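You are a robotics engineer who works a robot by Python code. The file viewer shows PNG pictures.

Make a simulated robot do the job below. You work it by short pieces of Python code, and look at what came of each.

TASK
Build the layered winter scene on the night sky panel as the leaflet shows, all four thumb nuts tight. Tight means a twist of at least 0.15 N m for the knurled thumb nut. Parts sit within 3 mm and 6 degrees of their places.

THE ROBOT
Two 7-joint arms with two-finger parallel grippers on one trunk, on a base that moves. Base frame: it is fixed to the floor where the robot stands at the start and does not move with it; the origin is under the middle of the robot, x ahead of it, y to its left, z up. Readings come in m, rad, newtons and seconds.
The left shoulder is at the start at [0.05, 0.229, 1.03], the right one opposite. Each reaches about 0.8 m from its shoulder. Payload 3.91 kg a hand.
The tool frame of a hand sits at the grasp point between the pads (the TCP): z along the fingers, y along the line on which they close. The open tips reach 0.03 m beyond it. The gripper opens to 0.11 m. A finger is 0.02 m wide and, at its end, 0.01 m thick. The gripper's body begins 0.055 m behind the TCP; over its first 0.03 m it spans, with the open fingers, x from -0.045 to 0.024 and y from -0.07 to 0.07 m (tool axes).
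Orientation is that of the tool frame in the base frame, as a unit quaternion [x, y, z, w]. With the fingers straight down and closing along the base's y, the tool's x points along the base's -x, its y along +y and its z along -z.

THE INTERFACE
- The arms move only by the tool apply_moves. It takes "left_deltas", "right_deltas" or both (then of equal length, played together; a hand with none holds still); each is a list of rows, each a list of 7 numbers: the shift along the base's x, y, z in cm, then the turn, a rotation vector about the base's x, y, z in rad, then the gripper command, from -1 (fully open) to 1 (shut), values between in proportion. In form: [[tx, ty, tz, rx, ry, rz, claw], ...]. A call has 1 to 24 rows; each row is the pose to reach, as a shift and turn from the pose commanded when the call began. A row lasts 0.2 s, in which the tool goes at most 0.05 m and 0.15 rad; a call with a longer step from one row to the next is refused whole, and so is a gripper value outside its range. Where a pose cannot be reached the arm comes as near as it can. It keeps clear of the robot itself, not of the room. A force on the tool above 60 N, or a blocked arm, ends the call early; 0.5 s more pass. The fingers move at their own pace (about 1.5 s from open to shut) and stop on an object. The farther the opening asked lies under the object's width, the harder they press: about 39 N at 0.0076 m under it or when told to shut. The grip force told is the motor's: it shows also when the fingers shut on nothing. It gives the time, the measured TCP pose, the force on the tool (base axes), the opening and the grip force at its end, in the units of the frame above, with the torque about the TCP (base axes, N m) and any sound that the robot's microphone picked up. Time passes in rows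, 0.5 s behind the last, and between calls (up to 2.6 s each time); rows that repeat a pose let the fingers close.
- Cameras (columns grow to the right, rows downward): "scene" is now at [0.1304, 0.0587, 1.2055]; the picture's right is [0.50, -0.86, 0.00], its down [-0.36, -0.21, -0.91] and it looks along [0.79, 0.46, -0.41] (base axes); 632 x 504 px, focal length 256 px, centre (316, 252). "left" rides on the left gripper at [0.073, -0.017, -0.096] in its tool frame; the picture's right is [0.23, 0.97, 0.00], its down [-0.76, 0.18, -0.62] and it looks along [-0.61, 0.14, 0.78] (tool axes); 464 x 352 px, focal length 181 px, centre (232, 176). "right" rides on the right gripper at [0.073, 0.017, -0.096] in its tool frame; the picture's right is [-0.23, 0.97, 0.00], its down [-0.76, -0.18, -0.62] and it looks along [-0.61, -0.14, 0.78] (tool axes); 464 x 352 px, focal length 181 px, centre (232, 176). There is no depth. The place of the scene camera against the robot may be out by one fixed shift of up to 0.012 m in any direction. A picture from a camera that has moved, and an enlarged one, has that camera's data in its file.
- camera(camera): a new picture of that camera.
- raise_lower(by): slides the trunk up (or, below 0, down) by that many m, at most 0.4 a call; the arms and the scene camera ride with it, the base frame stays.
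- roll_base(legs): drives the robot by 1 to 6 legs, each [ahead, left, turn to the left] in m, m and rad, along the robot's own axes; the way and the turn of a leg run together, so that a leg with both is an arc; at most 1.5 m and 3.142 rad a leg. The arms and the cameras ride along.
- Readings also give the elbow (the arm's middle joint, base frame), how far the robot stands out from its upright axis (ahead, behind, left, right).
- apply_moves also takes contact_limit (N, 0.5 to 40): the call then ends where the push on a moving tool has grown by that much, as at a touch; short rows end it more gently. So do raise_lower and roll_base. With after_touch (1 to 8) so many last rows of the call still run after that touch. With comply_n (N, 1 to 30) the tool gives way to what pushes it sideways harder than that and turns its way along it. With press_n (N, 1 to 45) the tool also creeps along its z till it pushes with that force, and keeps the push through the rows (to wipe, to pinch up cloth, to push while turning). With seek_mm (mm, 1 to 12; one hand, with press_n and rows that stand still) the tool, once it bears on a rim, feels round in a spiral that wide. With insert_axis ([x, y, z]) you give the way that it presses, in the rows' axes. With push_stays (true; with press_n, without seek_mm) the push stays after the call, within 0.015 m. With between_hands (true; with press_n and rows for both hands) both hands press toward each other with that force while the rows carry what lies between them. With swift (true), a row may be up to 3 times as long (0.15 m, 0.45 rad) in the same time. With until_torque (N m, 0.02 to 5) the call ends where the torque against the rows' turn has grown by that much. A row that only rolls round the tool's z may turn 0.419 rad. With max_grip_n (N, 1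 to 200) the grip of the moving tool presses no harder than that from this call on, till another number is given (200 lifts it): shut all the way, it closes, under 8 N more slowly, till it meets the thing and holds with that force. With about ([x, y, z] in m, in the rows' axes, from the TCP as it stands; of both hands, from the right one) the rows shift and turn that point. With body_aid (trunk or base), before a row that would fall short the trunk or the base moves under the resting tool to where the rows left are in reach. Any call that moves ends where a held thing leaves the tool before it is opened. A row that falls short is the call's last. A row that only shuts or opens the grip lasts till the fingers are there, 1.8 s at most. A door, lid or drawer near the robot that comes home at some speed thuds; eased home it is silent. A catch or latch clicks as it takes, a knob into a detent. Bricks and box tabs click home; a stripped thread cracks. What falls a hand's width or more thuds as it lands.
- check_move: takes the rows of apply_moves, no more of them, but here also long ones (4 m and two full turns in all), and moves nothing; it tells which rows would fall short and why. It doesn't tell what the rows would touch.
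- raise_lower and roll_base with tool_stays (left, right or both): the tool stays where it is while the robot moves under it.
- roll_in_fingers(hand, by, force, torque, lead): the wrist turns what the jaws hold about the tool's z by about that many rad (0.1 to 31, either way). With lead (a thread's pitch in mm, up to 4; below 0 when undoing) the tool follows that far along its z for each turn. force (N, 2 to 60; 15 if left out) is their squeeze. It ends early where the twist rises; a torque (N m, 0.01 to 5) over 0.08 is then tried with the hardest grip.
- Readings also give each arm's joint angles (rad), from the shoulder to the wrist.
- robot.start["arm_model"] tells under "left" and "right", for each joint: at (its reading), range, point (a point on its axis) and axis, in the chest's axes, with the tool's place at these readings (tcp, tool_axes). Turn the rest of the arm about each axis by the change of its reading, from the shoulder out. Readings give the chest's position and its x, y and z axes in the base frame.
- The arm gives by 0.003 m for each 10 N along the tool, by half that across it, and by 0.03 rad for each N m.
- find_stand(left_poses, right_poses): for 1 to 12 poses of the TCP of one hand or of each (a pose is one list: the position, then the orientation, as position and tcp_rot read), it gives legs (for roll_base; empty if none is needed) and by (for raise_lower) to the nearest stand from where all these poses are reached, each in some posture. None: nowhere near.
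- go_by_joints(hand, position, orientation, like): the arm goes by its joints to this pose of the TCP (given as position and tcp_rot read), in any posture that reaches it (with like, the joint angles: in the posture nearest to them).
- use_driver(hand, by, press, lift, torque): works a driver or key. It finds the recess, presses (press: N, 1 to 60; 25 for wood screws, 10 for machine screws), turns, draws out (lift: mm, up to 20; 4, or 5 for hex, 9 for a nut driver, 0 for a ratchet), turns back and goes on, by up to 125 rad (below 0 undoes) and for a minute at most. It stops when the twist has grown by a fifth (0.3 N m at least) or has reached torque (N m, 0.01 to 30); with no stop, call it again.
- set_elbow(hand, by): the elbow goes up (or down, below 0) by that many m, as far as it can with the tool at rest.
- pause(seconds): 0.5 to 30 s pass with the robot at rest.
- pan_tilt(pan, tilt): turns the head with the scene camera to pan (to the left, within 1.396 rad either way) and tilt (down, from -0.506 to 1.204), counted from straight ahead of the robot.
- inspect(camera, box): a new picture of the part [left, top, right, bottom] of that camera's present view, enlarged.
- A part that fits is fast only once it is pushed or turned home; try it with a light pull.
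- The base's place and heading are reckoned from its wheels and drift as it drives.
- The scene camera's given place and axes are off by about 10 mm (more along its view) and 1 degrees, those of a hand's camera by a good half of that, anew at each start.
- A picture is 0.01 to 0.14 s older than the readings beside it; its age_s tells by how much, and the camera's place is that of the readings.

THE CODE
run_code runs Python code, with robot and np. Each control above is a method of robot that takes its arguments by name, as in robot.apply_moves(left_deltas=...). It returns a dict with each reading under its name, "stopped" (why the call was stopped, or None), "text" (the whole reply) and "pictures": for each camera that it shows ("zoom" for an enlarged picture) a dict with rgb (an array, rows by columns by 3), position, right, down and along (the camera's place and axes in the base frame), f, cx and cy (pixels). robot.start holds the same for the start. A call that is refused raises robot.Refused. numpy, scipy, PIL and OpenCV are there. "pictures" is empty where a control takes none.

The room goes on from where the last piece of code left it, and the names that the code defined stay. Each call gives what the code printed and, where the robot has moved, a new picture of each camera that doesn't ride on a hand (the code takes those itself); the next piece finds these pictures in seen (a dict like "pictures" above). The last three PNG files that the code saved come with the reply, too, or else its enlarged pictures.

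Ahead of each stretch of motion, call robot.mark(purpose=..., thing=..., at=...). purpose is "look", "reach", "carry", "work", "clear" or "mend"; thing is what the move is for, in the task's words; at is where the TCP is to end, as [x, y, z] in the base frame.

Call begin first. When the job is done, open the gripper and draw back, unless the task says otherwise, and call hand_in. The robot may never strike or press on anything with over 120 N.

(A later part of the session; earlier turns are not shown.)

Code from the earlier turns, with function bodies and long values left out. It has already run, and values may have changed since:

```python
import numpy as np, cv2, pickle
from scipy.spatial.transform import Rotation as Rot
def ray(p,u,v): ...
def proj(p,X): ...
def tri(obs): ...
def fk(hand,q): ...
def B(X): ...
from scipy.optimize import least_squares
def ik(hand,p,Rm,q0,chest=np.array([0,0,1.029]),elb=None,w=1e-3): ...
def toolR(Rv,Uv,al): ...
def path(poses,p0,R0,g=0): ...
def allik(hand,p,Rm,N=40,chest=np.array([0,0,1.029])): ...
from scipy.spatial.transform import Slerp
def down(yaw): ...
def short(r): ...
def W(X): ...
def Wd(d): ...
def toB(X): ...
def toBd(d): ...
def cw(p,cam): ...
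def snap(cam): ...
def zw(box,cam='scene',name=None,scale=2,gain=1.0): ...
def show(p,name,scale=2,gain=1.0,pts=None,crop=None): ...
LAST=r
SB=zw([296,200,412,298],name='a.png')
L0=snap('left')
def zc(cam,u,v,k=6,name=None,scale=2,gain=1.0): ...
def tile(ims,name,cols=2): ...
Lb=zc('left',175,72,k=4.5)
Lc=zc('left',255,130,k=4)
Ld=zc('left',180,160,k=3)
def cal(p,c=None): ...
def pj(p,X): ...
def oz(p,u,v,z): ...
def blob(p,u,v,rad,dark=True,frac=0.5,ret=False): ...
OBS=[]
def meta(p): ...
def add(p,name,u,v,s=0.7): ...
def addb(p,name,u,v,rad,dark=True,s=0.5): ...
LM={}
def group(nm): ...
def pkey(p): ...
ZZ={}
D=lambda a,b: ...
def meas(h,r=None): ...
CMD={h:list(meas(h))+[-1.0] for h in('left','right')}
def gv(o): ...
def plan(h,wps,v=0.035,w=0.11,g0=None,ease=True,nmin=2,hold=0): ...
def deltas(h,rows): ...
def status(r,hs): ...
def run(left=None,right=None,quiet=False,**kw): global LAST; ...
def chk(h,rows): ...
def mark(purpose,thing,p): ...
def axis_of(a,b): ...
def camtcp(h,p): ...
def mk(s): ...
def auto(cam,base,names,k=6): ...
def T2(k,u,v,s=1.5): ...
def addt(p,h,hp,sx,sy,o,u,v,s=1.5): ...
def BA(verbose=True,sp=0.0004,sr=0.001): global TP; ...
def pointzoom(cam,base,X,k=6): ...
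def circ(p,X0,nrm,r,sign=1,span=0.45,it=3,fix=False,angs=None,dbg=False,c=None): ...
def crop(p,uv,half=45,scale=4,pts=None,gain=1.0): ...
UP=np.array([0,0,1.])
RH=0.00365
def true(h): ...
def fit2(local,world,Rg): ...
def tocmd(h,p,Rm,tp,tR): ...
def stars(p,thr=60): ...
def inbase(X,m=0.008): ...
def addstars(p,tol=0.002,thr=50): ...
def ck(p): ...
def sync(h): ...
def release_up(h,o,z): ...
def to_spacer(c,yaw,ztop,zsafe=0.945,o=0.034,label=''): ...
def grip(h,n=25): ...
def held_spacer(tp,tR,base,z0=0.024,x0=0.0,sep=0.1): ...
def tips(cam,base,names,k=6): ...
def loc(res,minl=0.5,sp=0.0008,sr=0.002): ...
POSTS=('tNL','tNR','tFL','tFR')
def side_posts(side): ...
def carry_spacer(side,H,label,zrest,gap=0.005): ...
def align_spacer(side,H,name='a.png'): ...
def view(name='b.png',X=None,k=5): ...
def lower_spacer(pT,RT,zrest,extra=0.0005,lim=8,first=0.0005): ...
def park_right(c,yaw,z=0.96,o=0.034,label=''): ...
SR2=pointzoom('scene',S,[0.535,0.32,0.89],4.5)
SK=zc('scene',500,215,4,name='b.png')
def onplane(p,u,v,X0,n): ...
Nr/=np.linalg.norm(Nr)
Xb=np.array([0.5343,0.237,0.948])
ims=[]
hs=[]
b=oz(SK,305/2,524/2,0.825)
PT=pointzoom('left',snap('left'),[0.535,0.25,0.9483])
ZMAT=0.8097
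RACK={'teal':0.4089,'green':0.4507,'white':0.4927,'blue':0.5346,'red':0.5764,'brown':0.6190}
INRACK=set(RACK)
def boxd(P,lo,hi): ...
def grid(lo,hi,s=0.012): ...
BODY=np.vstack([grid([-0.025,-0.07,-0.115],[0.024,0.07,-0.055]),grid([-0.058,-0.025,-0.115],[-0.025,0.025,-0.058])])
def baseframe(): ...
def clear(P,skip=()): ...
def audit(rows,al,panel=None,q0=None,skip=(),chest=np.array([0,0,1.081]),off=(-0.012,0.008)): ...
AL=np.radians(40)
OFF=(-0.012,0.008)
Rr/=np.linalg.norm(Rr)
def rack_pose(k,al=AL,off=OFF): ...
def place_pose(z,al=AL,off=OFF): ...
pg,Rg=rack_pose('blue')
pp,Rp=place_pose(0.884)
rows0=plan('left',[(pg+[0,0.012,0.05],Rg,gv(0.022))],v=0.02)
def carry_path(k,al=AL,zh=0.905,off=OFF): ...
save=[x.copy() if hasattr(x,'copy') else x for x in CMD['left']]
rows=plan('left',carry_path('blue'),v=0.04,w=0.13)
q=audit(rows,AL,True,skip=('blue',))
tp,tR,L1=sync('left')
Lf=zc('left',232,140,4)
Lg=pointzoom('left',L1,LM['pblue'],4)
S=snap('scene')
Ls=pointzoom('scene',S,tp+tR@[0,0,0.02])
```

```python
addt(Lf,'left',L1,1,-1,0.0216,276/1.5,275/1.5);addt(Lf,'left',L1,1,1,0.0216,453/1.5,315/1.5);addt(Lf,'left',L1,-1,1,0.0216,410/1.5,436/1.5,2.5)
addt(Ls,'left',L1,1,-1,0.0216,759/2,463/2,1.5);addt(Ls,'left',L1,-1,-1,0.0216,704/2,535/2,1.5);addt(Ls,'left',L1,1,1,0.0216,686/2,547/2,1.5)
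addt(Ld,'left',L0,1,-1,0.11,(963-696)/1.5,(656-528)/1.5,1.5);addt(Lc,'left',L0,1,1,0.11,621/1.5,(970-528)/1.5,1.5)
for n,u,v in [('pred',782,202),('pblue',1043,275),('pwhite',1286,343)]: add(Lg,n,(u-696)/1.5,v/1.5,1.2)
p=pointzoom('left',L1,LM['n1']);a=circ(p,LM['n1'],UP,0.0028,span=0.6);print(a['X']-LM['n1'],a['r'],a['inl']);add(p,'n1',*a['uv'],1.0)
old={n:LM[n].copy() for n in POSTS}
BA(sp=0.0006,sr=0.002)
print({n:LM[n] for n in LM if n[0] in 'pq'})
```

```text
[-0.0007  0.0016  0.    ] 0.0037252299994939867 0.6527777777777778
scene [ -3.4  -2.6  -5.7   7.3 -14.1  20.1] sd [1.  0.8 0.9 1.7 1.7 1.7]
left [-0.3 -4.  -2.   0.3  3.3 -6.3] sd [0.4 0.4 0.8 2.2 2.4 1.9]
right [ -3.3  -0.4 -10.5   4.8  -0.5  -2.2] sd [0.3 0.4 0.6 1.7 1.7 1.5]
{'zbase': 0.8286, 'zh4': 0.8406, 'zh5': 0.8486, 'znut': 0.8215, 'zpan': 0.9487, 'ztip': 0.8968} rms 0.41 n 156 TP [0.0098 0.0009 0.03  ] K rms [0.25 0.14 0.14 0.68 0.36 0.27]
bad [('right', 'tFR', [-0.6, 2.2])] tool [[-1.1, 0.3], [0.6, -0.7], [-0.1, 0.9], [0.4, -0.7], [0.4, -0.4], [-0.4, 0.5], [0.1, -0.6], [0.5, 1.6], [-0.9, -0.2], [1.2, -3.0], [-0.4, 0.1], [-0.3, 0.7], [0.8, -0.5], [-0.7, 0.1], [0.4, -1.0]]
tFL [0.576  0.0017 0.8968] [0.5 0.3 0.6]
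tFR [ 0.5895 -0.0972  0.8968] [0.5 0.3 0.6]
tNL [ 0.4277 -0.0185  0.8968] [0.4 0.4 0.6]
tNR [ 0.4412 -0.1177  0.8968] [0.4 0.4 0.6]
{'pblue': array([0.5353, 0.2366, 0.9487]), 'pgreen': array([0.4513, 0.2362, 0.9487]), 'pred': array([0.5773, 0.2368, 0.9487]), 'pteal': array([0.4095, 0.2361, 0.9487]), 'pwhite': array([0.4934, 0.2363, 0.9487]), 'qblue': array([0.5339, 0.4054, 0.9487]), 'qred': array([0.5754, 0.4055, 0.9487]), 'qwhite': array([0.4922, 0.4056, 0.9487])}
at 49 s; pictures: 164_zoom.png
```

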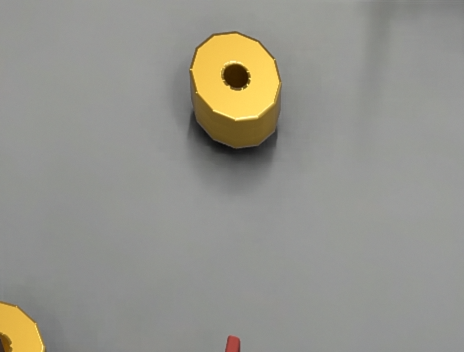

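```python
print([o[2:4] for o in OBS[-1:]])
r=run(left=plan('left',[(pg,Rg,gv(0.022))],v=0.02))
tp,tR,L2=sync('left');print((tp-pg)*1000,Rot.from_matrix(tR@Rg.T).as_rotvec()*1000)
r=run(left=[(pg*[1,0,0]+tp*[0,1,1],tR,gv(0.016))]+[(pg*[1,0,0]+tp*[0,1,1],tR,1.0)]*3)
tp,tR,L2=sync('left');print((tp-pg)*1000,Rot.from_matrix(tR@Rg.T).as_rotvec()*1000)
S=snap('scene');Ls=pointzoom('scene',S,[0.5346,0.321,0.93]);show(Ls,'b.png',2,1.5,pts=[pj(Ls,LM[n]) for n in('pblue','qblue')])
```

```text
[(236.38727100770828, 77.06543936484218)]
left p [0.5319 0.3306 0.9597] err mm [-2.6 -2.4  3.2] rot mrad [ 6.7 -8.6 -1. ] F [ 0.8 -1.   0.2] T [ 0.01 -0.01  0.  ] open 0.0216 0.0 elbow [0.237 0.479 1.056] q [ 1.39  0.99 -1.18  1.18 -1.08  1.6  -1.34]
t 50.7 chest [0.0023 0.0003 1.0814] stopped None
  | left joints allow a turn about the tool's z of: [1.571, -4.538]
  | stops so far: 1
[-0.3221 -1.3419  1.7775] [ 4.7384 -5.968   0.7045]
left p [0.5327 0.3334 0.9588] err mm [-1.8  1.7  0.5] rot mrad [ 2.  -2.7 -1.7] F [-0.  -1.1  0.7] T [-0.04  0.04 -0.03] open 0.001 38.4 elbow [0.237 0.479 1.056] q [ 1.39  0.99 -1.18  1.18 -1.08  1.6  -1.34]
t 52.2 chest [0.0023 0.0003 1.0813] stopped None
  | left joints allow a turn about the tool's z of: [1.571, -4.538]
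  | stops so far: 1
[-1.1989 -0.1633  3.1724] [ 7.0234 -5.4719  0.0988]
at 52 s; pictures: scene, b.png
```

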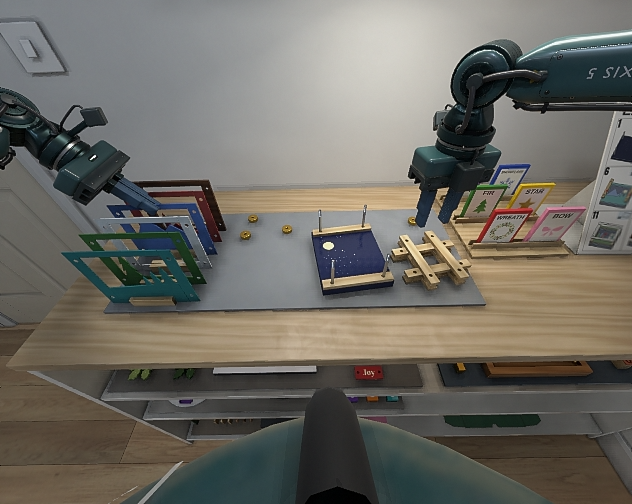

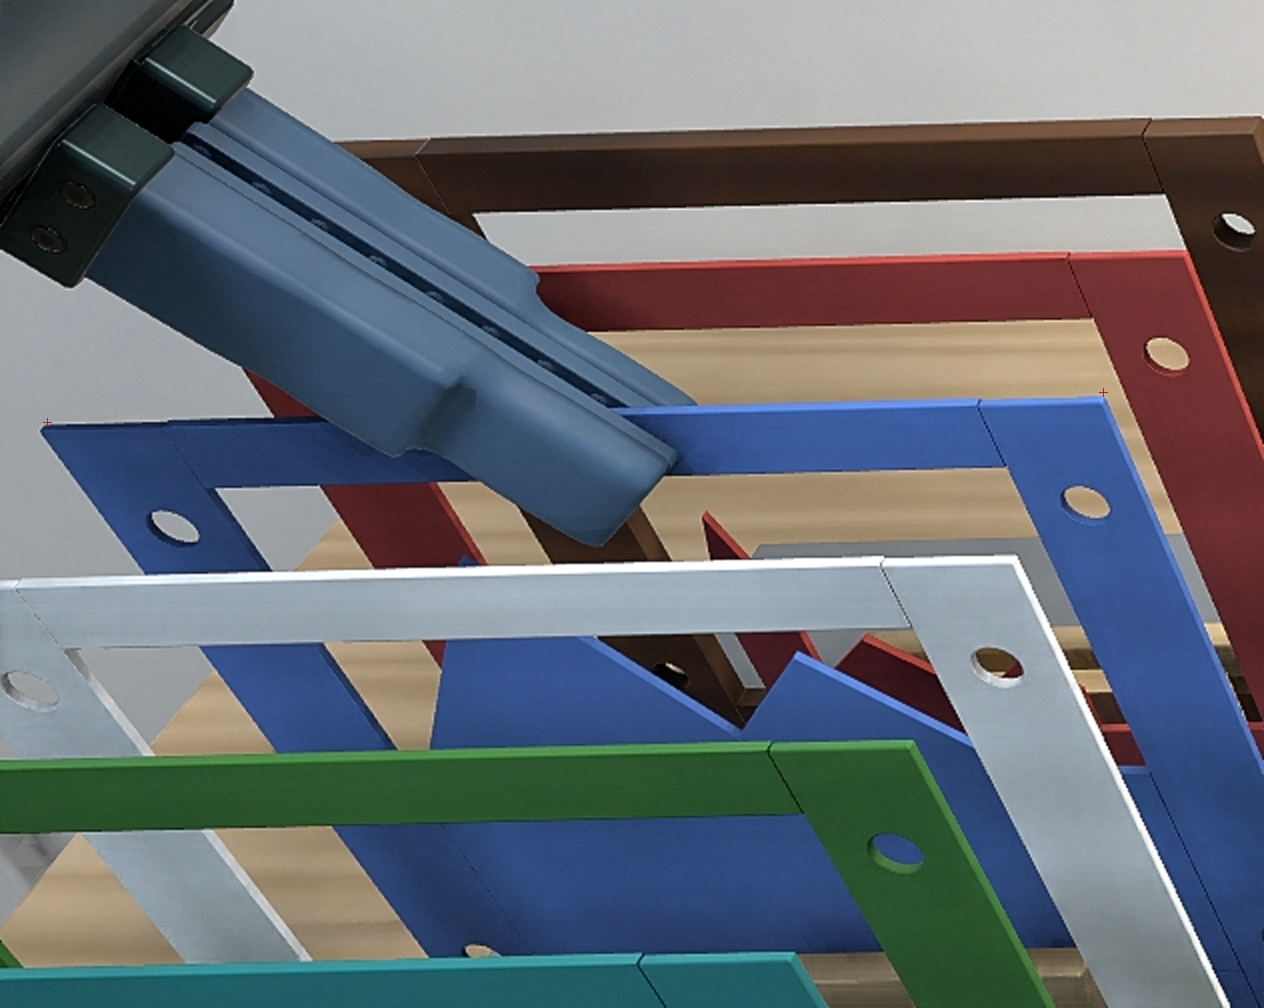

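```python
BASEM=[n for n in LM if group(n) in('ztip','zbase')]
LOCAL={'tNL':(-0.075,0.05),'tNR':(-0.075,-0.05),'tFL':(0.075,0.05),'tFR':(0.075,-0.05)}
def rebase(names=POSTS,name=None,rep=2,minl=0.45):
    S=snap('scene');obs={};ims=[]
    for k in range(rep):
        for n,(p,a) in tips('scene',S,names).items():
            if a['inl']>=minl: obs.setdefault(n,[]).append(a['X'])
            if k==0: ims.append(crop(p,a['uv'],20,9,a['ring']))
    ns=list(obs);A_=np.array([LM[n] for n in ns]);B_=np.array([np.mean(obs[n],0) for n in ns])
    a=A_-A_.mean(0);b=B_-B_.mean(0);th=np.arctan2((a[:,0]*b[:,1]-a[:,1]*b[:,0]).sum(),(a[:,0]*b[:,0]+a[:,1]*b[:,1]).sum());Rz=Rot.from_euler('z',th).as_matrix()
    print('base moved',((B_.mean(0)-A_.mean(0))*1000).round(2)[:2],round(th*1000,1),'mrad; res',{n:((B_[i]-(Rz@a[i]+B_.mean(0)))*1000).round(2)[:2].tolist() for i,n in enumerate(ns)})
    for n in BASEM: LM[n]=Rz@(LM[n]-A_.mean(0))+B_.mean(0)
    if name: tile(ims,name,4)
c_,Rv,Uv=baseframe()
for n in POSTS: LM[n]=c_+LOCAL[n][0]*Rv+LOCAL[n][1]*Uv
rebase(name='a.png')
def inhand(k,tp,tR):
    x=tR.T@Rr;x[1]=0;x/=np.linalg.norm(x);y=np.array([0,1.,0]);u=np.cross(y,x)
    o=tR.T@(np.array([RACK[k],0.321,0.9487-0.0695])-tp);o[1]=0
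    return o,np.stack([x,u,y],1)
def pose_for(PH,z,tilt=0.0):
    c,Rv,Uv=baseframe();Mw=np.stack([Rv,Uv,UP],1)@Rot.from_euler('x',tilt).as_matrix();Rt=Mw@PH[1].T
    return np.array([c[0],c[1],z])-Rt@PH[0],Rt
def carry2(PH,z):
    pg,Rg,_=CMD['left'];pp,Rp=pose_for(PH,z);sl=Slerp([0,1],Rot.from_matrix([Rg,Rp]));S_=lambda s:sl(s).as_matrix()
    w=[(pg+[0,0,0.028],Rg,1),(pg+[0,-0.03,0.052],Rg,1),(np.array([pg[0],0.155,1.04]),Rg,1),(np.array([0.6*pg[0]+0.4*pp[0],0.085,1.055]),S_(0.35),1),(np.array([0.1*pg[0]+0.9*pp[0],0.025,1.015]),S_(0.8),1)]
    if z<0.93: w.append((np.array([pp[0],pp[1],0.95]),Rp,1))
    return w+[(pp,Rp,1)]
PH=inhand('blue',tp,tR);print(PH)
wp=carry2(PH,0.935);rows=plan('left',wp,v=0.042,w=0.135);print(len(rows),chk('left',rows));audit(rows,AL,True,skip=('blue',));
```

```text
base moved [-0.26 -0.52] 1.7 mrad; res {'tNL': [-0.01, 0.08], 'tNR': [0.05, -0.02], 'tFL': [-0.08, 0.0], 'tFR': [0.04, -0.06]}
(array([-0.0422,  0.    ,  0.0696]), array([[ 0.7705,  0.6374,  0.    ],
       [ 0.    ,  0.    ,  1.    ],
       [ 0.6374, -0.7705,  0.    ]]))
24 every row is in reach
close: {('panel', 'mat'): (0.0158, 0), ('panel', 'slots'): (0.0019, 0)} q [ 1.4   0.75 -1.9   2.1  -0.71 -0.74  0.47] elbow [0.286 0.426 1.033]
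at 52 s; pictures: scene, a.png
```

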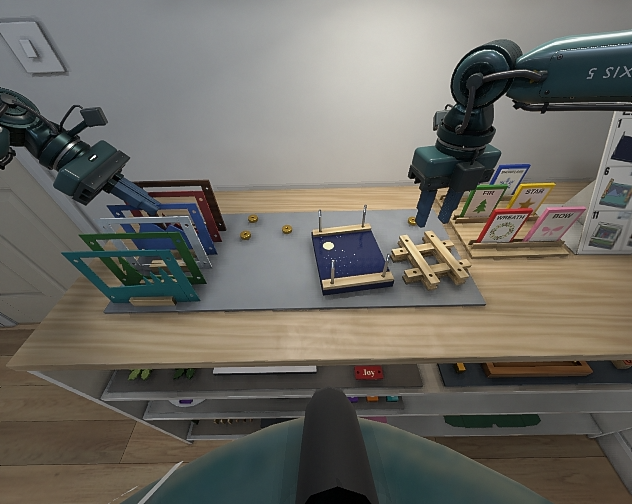

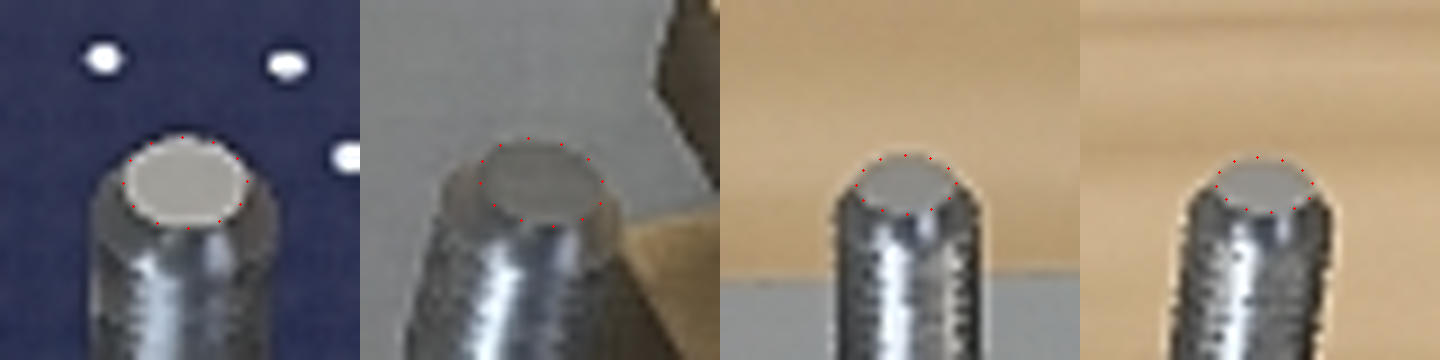

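```python
mark('carry','blue mountain panel',pose_for(PH,0.884)[0])
r=run(left=rows);INRACK.discard('blue')
tp,tR,L3=sync('left');print((tp-wp[-1][0])*1000,Rot.from_matrix(tR@wp[-1][1].T).as_rotvec()*1000)
def pholes(PH,tp,tR,dn=0.0): return {n:tp+tR@(PH[0]+PH[1]@[LOCAL[n][0],LOCAL[n][1],dn]) for n in POSTS}
hp=pholes(PH,tp,tR,0.001)
S=snap('scene');Ls=pointzoom('scene',S,np.mean(list(hp.values()),0)+[0,0.02,-0.02],3.5);show(Ls,'b.png',2,1.2,pts=[pj(Ls,X) for X in hp.values()])
show(L3,'a.png',3,pts=[pj(L3,X) for X in hp.values()]+[pj(L3,LM[n]) for n in POSTS])
```

```text
left p [0.486  0.0209 0.9335] err mm [ 0.4  1.2 -1.5] rot mrad [2.8 0.6 2.7] F [0.3 0.2 0.2] T [0.07 0.04 0.  ] open 0.001 39.0 elbow [0.297 0.417 1.066] q [ 1.55  0.7  -2.07  2.11 -0.72 -0.83  0.59]
t 57.6 chest [0.0026 0.0002 1.0774] stopped None
  | left joints allow a turn about the tool's z of: [4.014, -5.061]
  | stops so far: 1
[ 1.1792  0.652  -1.3026] [3.551  3.7114 5.5856]
at 58 s; pictures: scene, b.png, a.png
```

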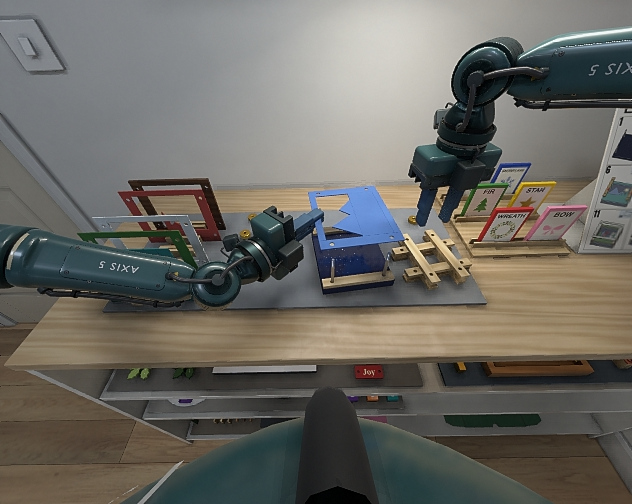

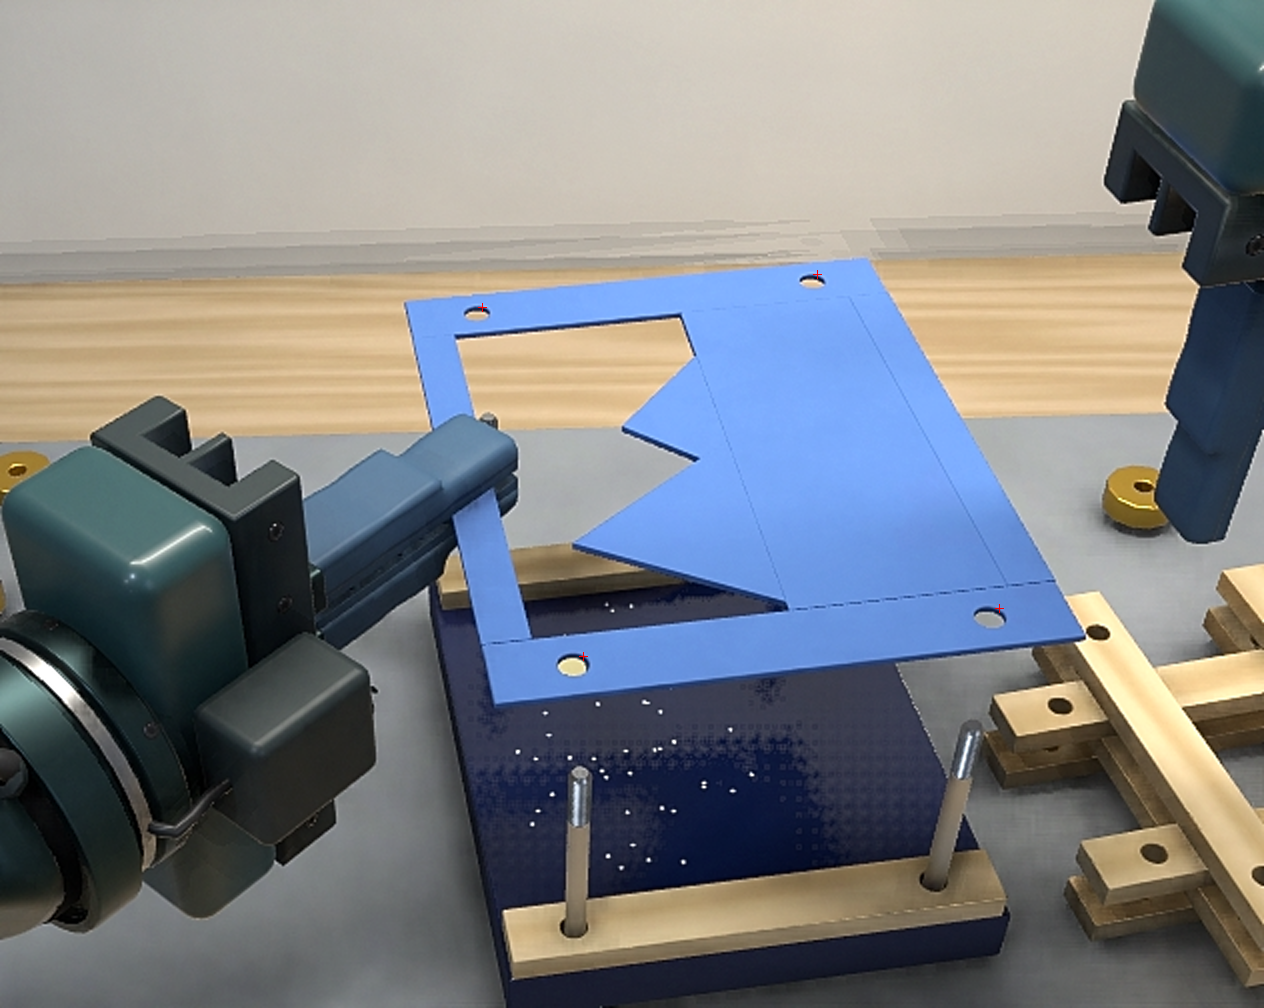

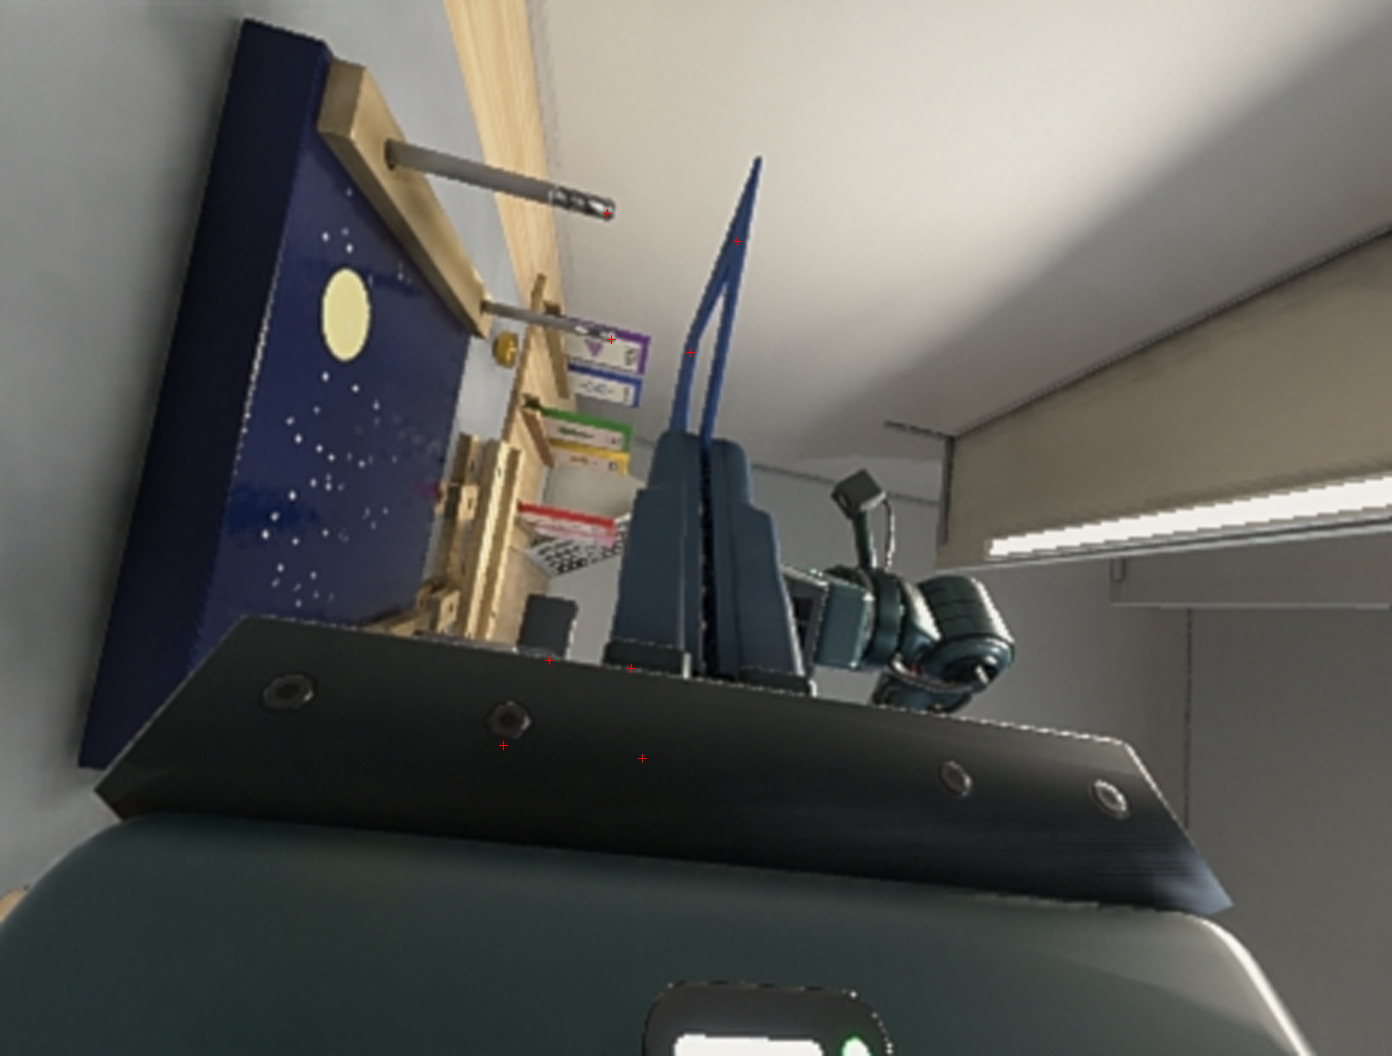

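```python
def hole_top(p,X0,nrm,r=RH,span=0.55,it=3):
    """top rim of a through hole: outermost place where the colour leaves the face colour"""
    q=cal(p);img=cv2.GaussianBlur(p['rgb'].astype(np.float32),(0,0),0.5)
    nrm=np.array(nrm,float);e1=np.cross(nrm,[0,1,0.01]);e1/=np.linalg.norm(e1);e2=np.cross(nrm,e1)
    X=np.array(X0,float);th=np.linspace(0,2*np.pi,72,endpoint=False);dirs=np.cos(th)[:,None]*e1+np.sin(th)[:,None]*e2
    def samp(P):
        uv=proj(q,P).astype(np.float32)-0.5;return cv2.remap(img,uv[...,0],uv[...,1],cv2.INTER_LINEAR,borderMode=cv2.BORDER_REPLICATE)
    face=np.median(samp(X+dirs[:,None,:]*np.linspace(1.9*r,2.1*r,3)[None,:,None]).reshape(-1,3),0)
    # coarse search
    g=np.linspace(-0.004,0.004,33);O=np.stack(np.meshgrid(g,g),-1).reshape(-1,2);C=X+O[:,:1]*e1+O[:,1:]*e2
    di=np.minimum(np.linalg.norm(samp(C[:,None,:]+dirs[None,::2]*r*0.8)-face,axis=2),45).mean(1);do=np.minimum(np.linalg.norm(samp(C[:,None,:]+dirs[None,::2]*r*1.25)-face,axis=2),45).mean(1)
    X=C[(di-do).argmax()]
    for k in range(it):
        rs=np.linspace(r*0.6,r*1.45,69);d=np.linalg.norm(samp(X+dirs[:,None,:]*rs[None,:,None])-face,axis=2)
        R_=np.zeros(len(th));w=np.zeros(len(th))
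        for i in range(len(th)):
            lev=np.median(d[i,(rs>0.78*r)&(rs<0.88*r)]);thr=max(0.5*lev,9)
            j=np.nonzero((d[i]>thr)&(rs<1.3*r))[0]
            if len(j)==0 or j[-1]>=len(rs)-2: R_[i]=r;continue
            j=j[-1];R_[i]=rs[j]+(rs[1]-rs[0])*np.clip((d[i,j]-thr)/max(d[i,j]-d[i,j+1],1e-6),0,1);w[i]=min(1,lev/40)
        pts=np.stack([np.cos(th)*R_,np.sin(th)*R_],1)
        so=least_squares(lambda x:np.concatenate([w*(np.linalg.norm(pts-x[:2],axis=1)-x[2])/(0.035*r),[(x[2]-r)/(0.03*r)]]),[0,0,r],loss='cauchy',x_scale=1e-3)
        X=X+so.x[0]*e1+so.x[1]*e2
    inl=float(((np.abs(np.linalg.norm(pts-so.x[:2],axis=1)-so.x[2])<0.08*r)&(w>0)).mean())
    return dict(X=X,r=so.x[2],uv=proj(q,X),inl=inl,ring=proj(q,X+so.x[2]*dirs[::6]))
def measure_panel(PH,th=0.002,name='a.png',sz=0.0007,stl=0.004):
    tp,tR,Lc_=sync('left');hp=pholes(PH,tp,tR,th/2);S=snap('scene');ob={};ims=[]
    for n in POSTS:
        p=pointzoom('scene',S,hp[n]);a=hole_top(p,hp[n],tR[:,1]);ob[n]=(p,a);ims.append(crop(p,a['uv'],30,6,a['ring']))
    c0=np.mean(list(hp.values()),0)
    def P(x): return {n:c0+x[:3]+Rot.from_rotvec(x[3:]).apply(hp[n]-c0) for n in POSTS}
    def fit(sz,stl):
        return least_squares(lambda x:np.concatenate([(pj(ob[n][0],P(x)[n])-ob[n][1]['uv'])/0.3*(ob[n][1]['inl']>0.5) for n in POSTS]+[x/[.01,.01,sz,stl*2,stl,.05]]),np.zeros(6),x_scale=1e-3)
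    f0=fit(0.02,0.05);f1=fit(sz,stl)
    print('inl',[round(ob[n][1]['inl'],2) for n in POSTS],'r',[round(float(ob[n][1]['r'])*1000,2) for n in POSTS])
    print('free',(f0.x*1000).round(2),'res',np.abs(f0.fun[:8]*0.3).max().round(2),'| prior',(f1.x*1000).round(2),'res',np.abs(f1.fun[:8]*0.3).max().round(2))
    Hw=P(f1.x)
    for n in POSTS: print(' ',n,((Hw[n]-LM[n])*1000).round(2),' free',((P(f0.x)[n]-LM[n])*1000).round(2))
    for n in('tFL','tFR'):
        b=hp[n]-tR[:,1]*th;b2=Hw[n]-tR[:,1]*th;p=pointzoom('left',Lc_,(b+LM[n])/2 if abs(b[2]-LM[n][2])<0.015 else b)
        e1=tR[:,0];e2=tR[:,2];ring=[b2+RH*(np.cos(t)*e1+np.sin(t)*e2) for t in np.linspace(0,6.28,12,endpoint=False)]
        ims.append(crop(p,pj(p,(b+LM[n])/2 if abs(b[2]-LM[n][2])<0.015 else b),90 if n=='tFL' else 45,2 if n=='tFL' else 4,pj(p,ring+[LM[n]]),1.5))
    tile(ims,name,4)
    return Hw,tp,tR
Hw,tp,tR=measure_panel(PH)
```

```text
inl [1.0, 1.0, 1.0, 1.0] r [3.72, 3.68, 3.72, 3.7]
free [-0.88  1.86 -1.69  1.74 -1.06 -4.43] res 0.01 | prior [-1.11  1.9  -1.51  1.76 -0.6  -4.52] res 0.16
  tNL [ 0.47  2.59 36.47]  free [ 0.69  2.54 36.25]
  tNR [ 0.57  2.6  35.91]  free [ 0.8   2.56 35.69]
  tFL [ 0.44  2.75 36.12]  free [ 0.67  2.71 35.97]
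  tFR [ 0.55  2.76 35.56]  free [ 0.78  2.73 35.41]
at 58 s; pictures: a.png
```

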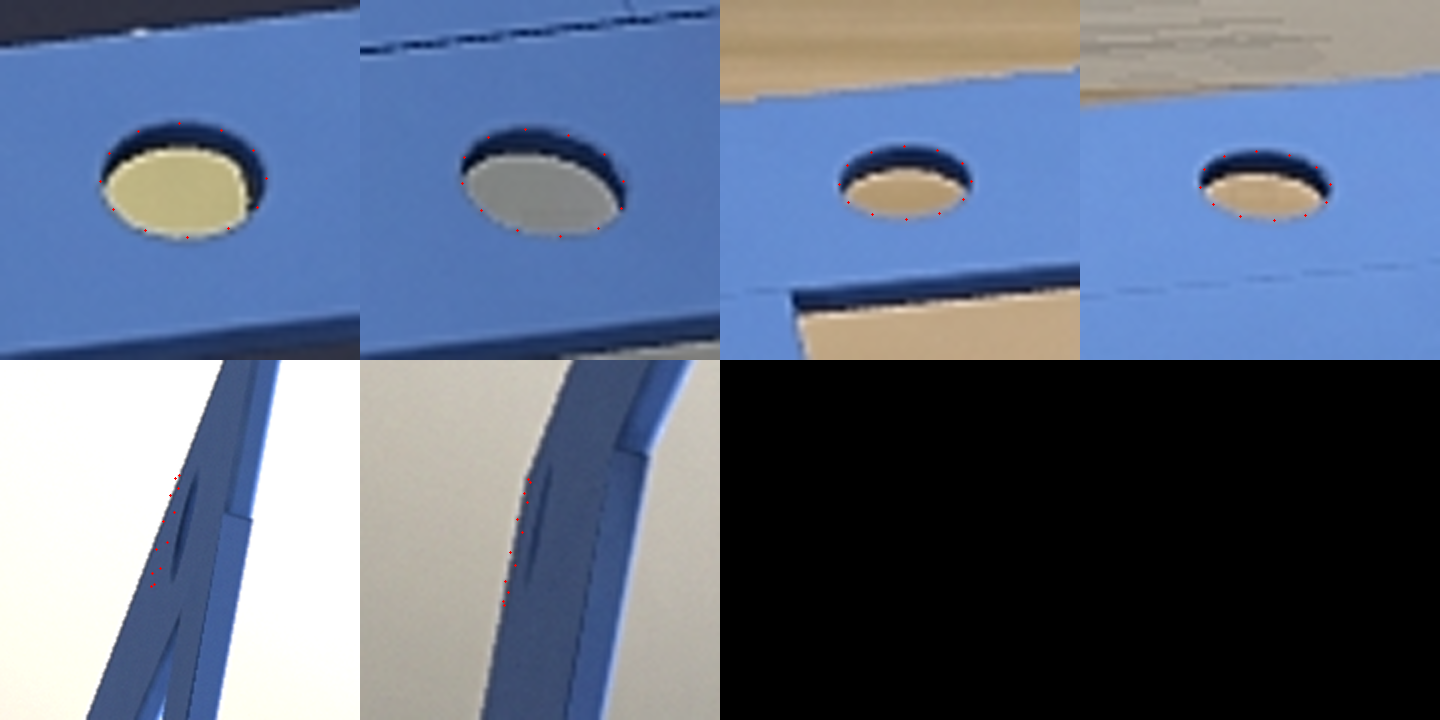

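```python
for u,v in [(96,790),(1230,905),(243,618),(1122,740)]:
    X=onplane(L3,u/3,v/3,tp+tR@[0.024,0,0],tR[:,0]);print(tR.T@(X-tp))
def panel_goal(Hw,tp,tR,ztop,level=1.0,tilt=0.0):
    """tool pose that puts the measured holes over the posts with the top face at ztop"""
    A_=np.array([Hw[n] for n in POSTS]);B_=np.array([LM[n] for n in POSTS]);B_[:,2]=ztop
    ca,cb=A_.mean(0),B_.mean(0);rv=Rot.align_vectors(B_-cb,A_-ca)[0].as_rotvec()*[level,level,1]
    Rm=Rot.from_rotvec(rv).as_matrix();return cb+Rm@(tp-ca),Rm@tR
def measure2(PH,th=0.002,**k): return measure_panel(PH,th,sz=0.003,stl=0.01,**k)
pT,RT=panel_goal(Hw,tp,tR,ZZ['ztip']+0.002+0.004,level=0.7);print((pT-tp)*1000,Rot.from_matrix(RT@tR.T).as_rotvec()*1000)
r=run(left=plan('left',[(pT+[0,0,0.01],RT,1),(pT,RT,1)],v=0.012))
PH=(PH[0]+tR.T@(np.mean(list(Hw.values()),0)-np.mean(list(pholes(PH,tp,tR,0.001).values()),0))*[1,0,1],PH[1])
Hw,tp,tR=measure2(PH)
```

```text
[ 0.024  -0.0542 -0.0748]
[ 0.024   0.0533 -0.0749]
[ 0.024  -0.0544 -0.0568]
[ 0.024   0.0534 -0.0559]
[ -0.4266  -2.6487 -30.3459] [-3.7197 -2.1704 -1.0718]
left p [0.4861 0.0152 0.9036] err mm [-0.3 -2.5  0.2] rot mrad [-6.3  1.4 -0.7] F [0.7 0.1 0.2] T [ 0.04  0.   -0.01] open 0.001 39.0 elbow [0.303 0.41  1.042] q [ 1.46  0.67 -2.06  2.05 -0.81 -0.85  0.62]
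t 58.9 chest [0.0004 0.0002 1.0798] stopped None
  | left joints allow a turn about the tool's z of: [4.014, -5.236]
  | stops so far: 1
inl [0.99, 1.0, 1.0, 1.0] r [3.68, 3.7, 3.73, 3.71]
free [-0.5   0.06 -1.14  2.57  0.3  -2.83] res 0.04 | prior [-0.51  0.06 -1.13  2.56  0.31 -2.84] res 0.03
  tNL [ 0.34 -2.    7.73]  free [ 0.35 -2.01  7.72]
  tNR [ 0.54 -1.97  8.06]  free [ 0.55 -1.98  8.05]
  tFL [ 0.3 -1.7  7.3]  free [ 0.31 -1.7   7.29]
  tFR [ 0.5  -1.67  7.63]  free [ 0.51 -1.67  7.62]
at 59 s; pictures: scene, a.png
```

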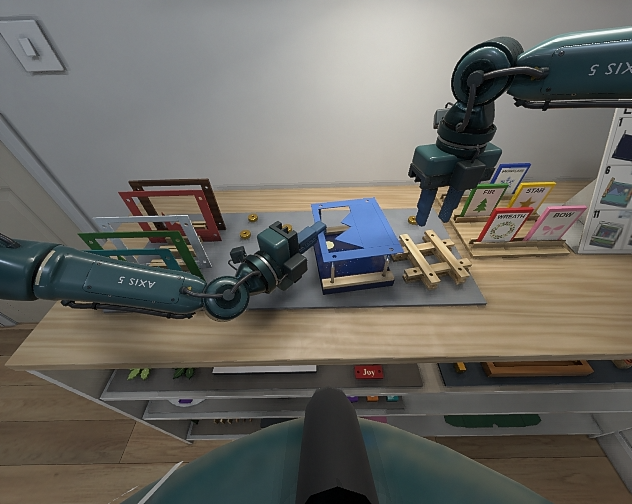

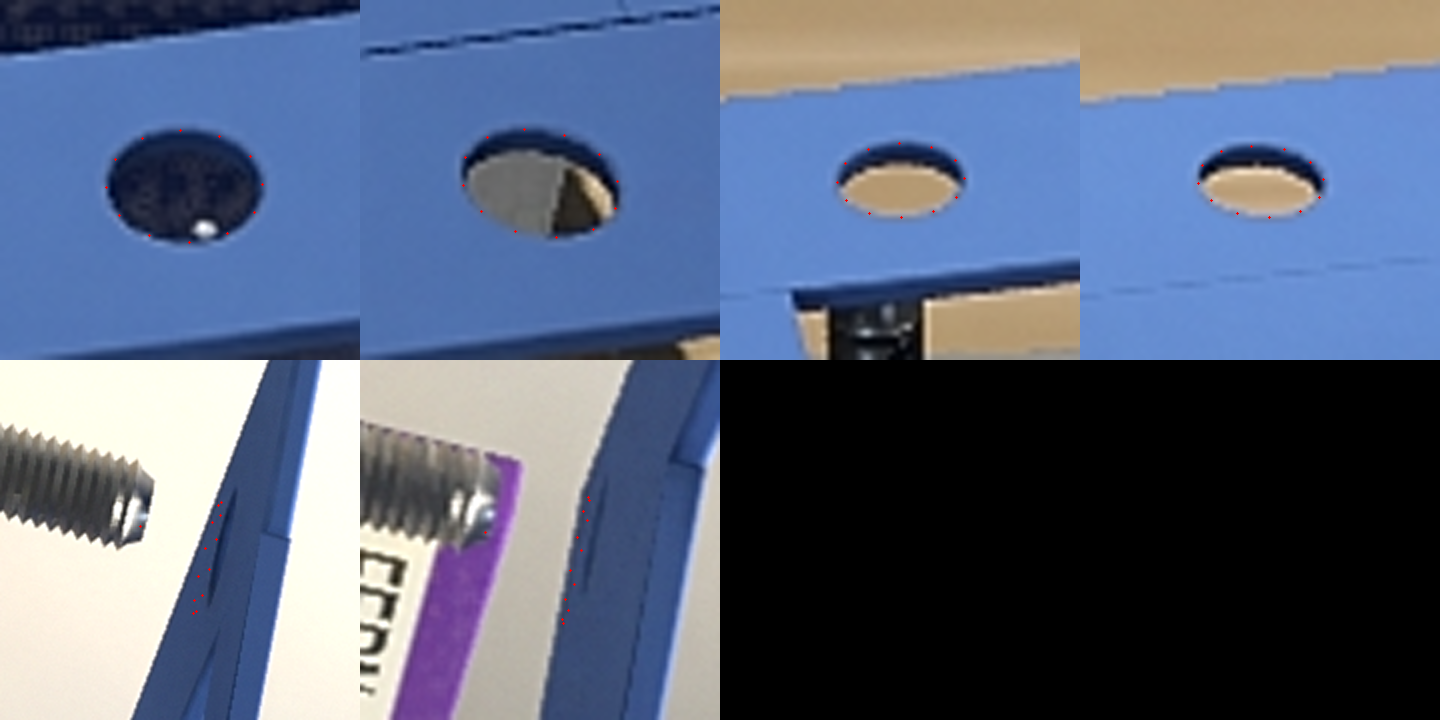

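```python
pT,RT=panel_goal(Hw,tp,tR,ZZ['ztip']+0.002+0.002,level=0.0);print((pT-tp)*1000,Rot.from_matrix(RT@tR.T).as_rotvec()*1000)
r=run(left=plan('left',[(pT,RT,1)],v=0.003,ease=False))
Hw,tp,tR=measure2(PH)
```

```text
[-0.266   1.8813 -3.6772] [ 0.      0.     -2.0422]
left p [0.4837 0.018  0.8997] err mm [-3.3  0.4 -0.8] rot mrad [0.9 2.6 2.9] F [-1.3  1.2 -0.7] T [0.   0.   0.01] open 0.001 38.9 elbow [0.301 0.41  1.034] q [ 1.45  0.68 -2.07  2.04 -0.83 -0.85  0.63]
t 59.7 chest [0.0005 0.0001 1.0798] stopped None
  | left joints allow a turn about the tool's z of: [4.014, -5.236]
  | stops so far: 1
inl [1.0, 1.0, 1.0, 1.0] r [3.74, 3.73, 3.73, 3.73]
free [-0.29 -0.94 -0.04  2.26 -2.11 -2.71] res 0.0 | prior [-0.3  -0.94 -0.04  2.25 -2.08 -2.72] res 0.01
  tNL [-0.81 -0.01  3.92]  free [-0.81 -0.01  3.91]
  tNR [-0.6   0.02  4.24]  free [-0.59  0.02  4.23]
  tFL [-0.86  0.31  3.3 ]  free [-0.85  0.31  3.3 ]
  tFR [-0.64  0.34  3.62]  free [-0.64  0.34  3.62]
at 60 s; pictures: scene, a.png
```

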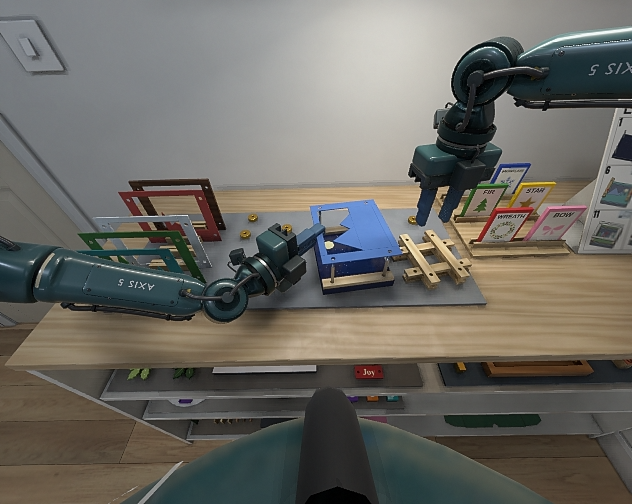

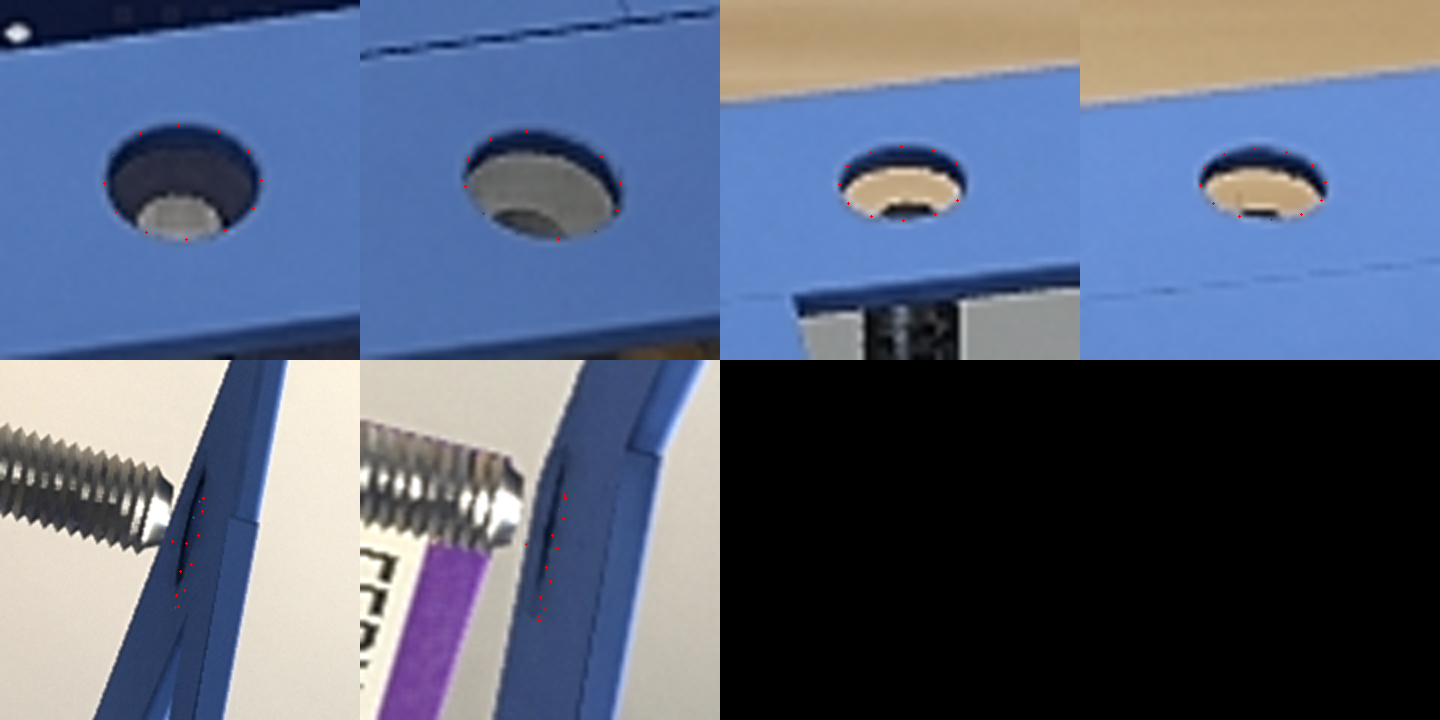

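```python
def ringof(X,r,n=16): return [X+r*np.array([np.cos(t),np.sin(t),0]) for t in np.linspace(0,2*np.pi,n,endpoint=False)]
def fixed_check(names=('h4LF','h4LN','h4RN')):
    S=snap('scene');out={}
    for n in names:
        p=pointzoom('scene',S,LM[n]);a=circ(p,LM[n],UP,RH);out[n]=(((a['X']-LM[n])*1000).round(2)[:2].tolist(),round(a['inl'],2))
    print(out,S['position'],S['along']);return S
S=fixed_check()
ims=[]
for n in POSTS:
    p=pointzoom('scene',S,Hw[n]);ims.append(crop(p,pj(p,Hw[n]),22,8,pj(p,ringof(LM[n],0.002))))
tile(ims,'a.png',4)
```

```text
{'h4LF': ([-0.13, -0.1], 0.94), 'h4LN': ([-0.02, -0.12], 0.99), 'h4RN': ([-0.07, -0.16], 1.0)} [0.1301 0.0003 1.2135] [ 0.6977  0.0004 -0.7164]
at 60 s; pictures: a.png
```

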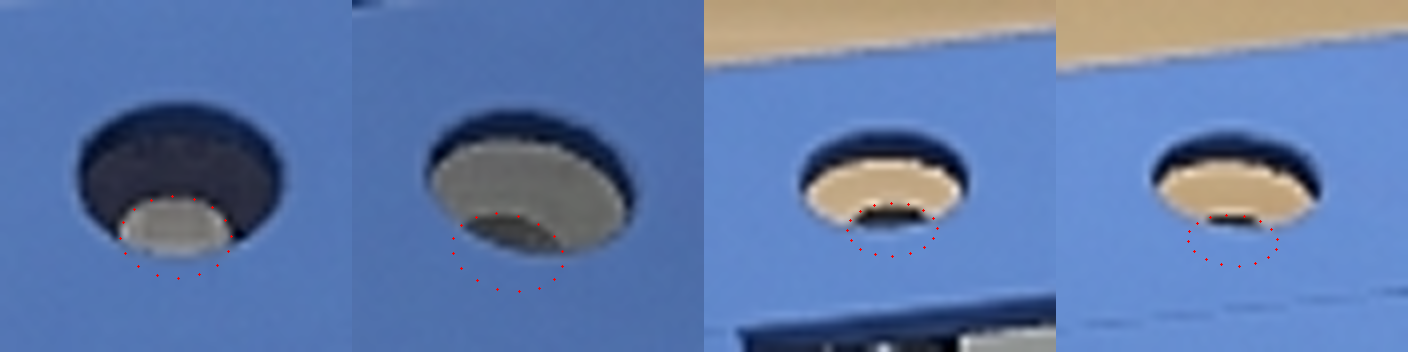

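```python
def thread(Hw,tp,tR,ztop,lim=5,first=0.0003):
    pT,RT=panel_goal(Hw,tp,tR,ztop,level=0.0);z=tp[2]-first
    rows=[(np.array([pT[0],pT[1],z]),RT,1.0)]
    zs=[z-0.002,z-0.0045];zs=[x for x in zs if x>pT[2]+0.001];z0=zs[-1] if zs else z
    zs+=list(np.linspace(z0,pT[2],int(np.ceil((z0-pT[2])/0.005))+1)[1:])
    rows+=[(np.array([pT[0],pT[1],zz]),RT,1.0) for zz in zs]
    r=run(left=rows,contact_limit=lim);tp2,tR2,_=sync('left');print('left to go',((tp2-pT)*1000).round(1));return r
r=thread(Hw,tp,tR,0.873)
view(k=4,X=np.mean([LM[n] for n in POSTS],0)+[0,0.02,-0.035]);L4=snap('left');show(L4,'a.png',3);
```

```text
left p [0.4857 0.0182 0.8797] err mm [0. 0. 0.] rot mrad [0. 0. 0.] F [0.3 0.4 0.5] T [0.   0.   0.03] open 0.001 38.9 elbow [0.301 0.406 1.024] q [ 1.4   0.66 -2.08  1.99 -0.91 -0.85  0.68]
t 61.9 chest [ 0.0011 -0.      1.0804] stopped stopped in row 8 (left hand): the force on the tool changed by as much as was asked; the commanded pose now lies on the row's line, as far along as the tool got
  | left joints allow a turn about the tool's z of: [4.014, -5.236]
  | stops so far: 1
  | stopped in row 8 (left hand): the force on the tool changed by as much as was asked; the commanded pose now lies on the row's line, as far along as the tool got
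left to go [0.3 1.4 9.4]
at 62 s; pictures: scene, b.png, a.png
```

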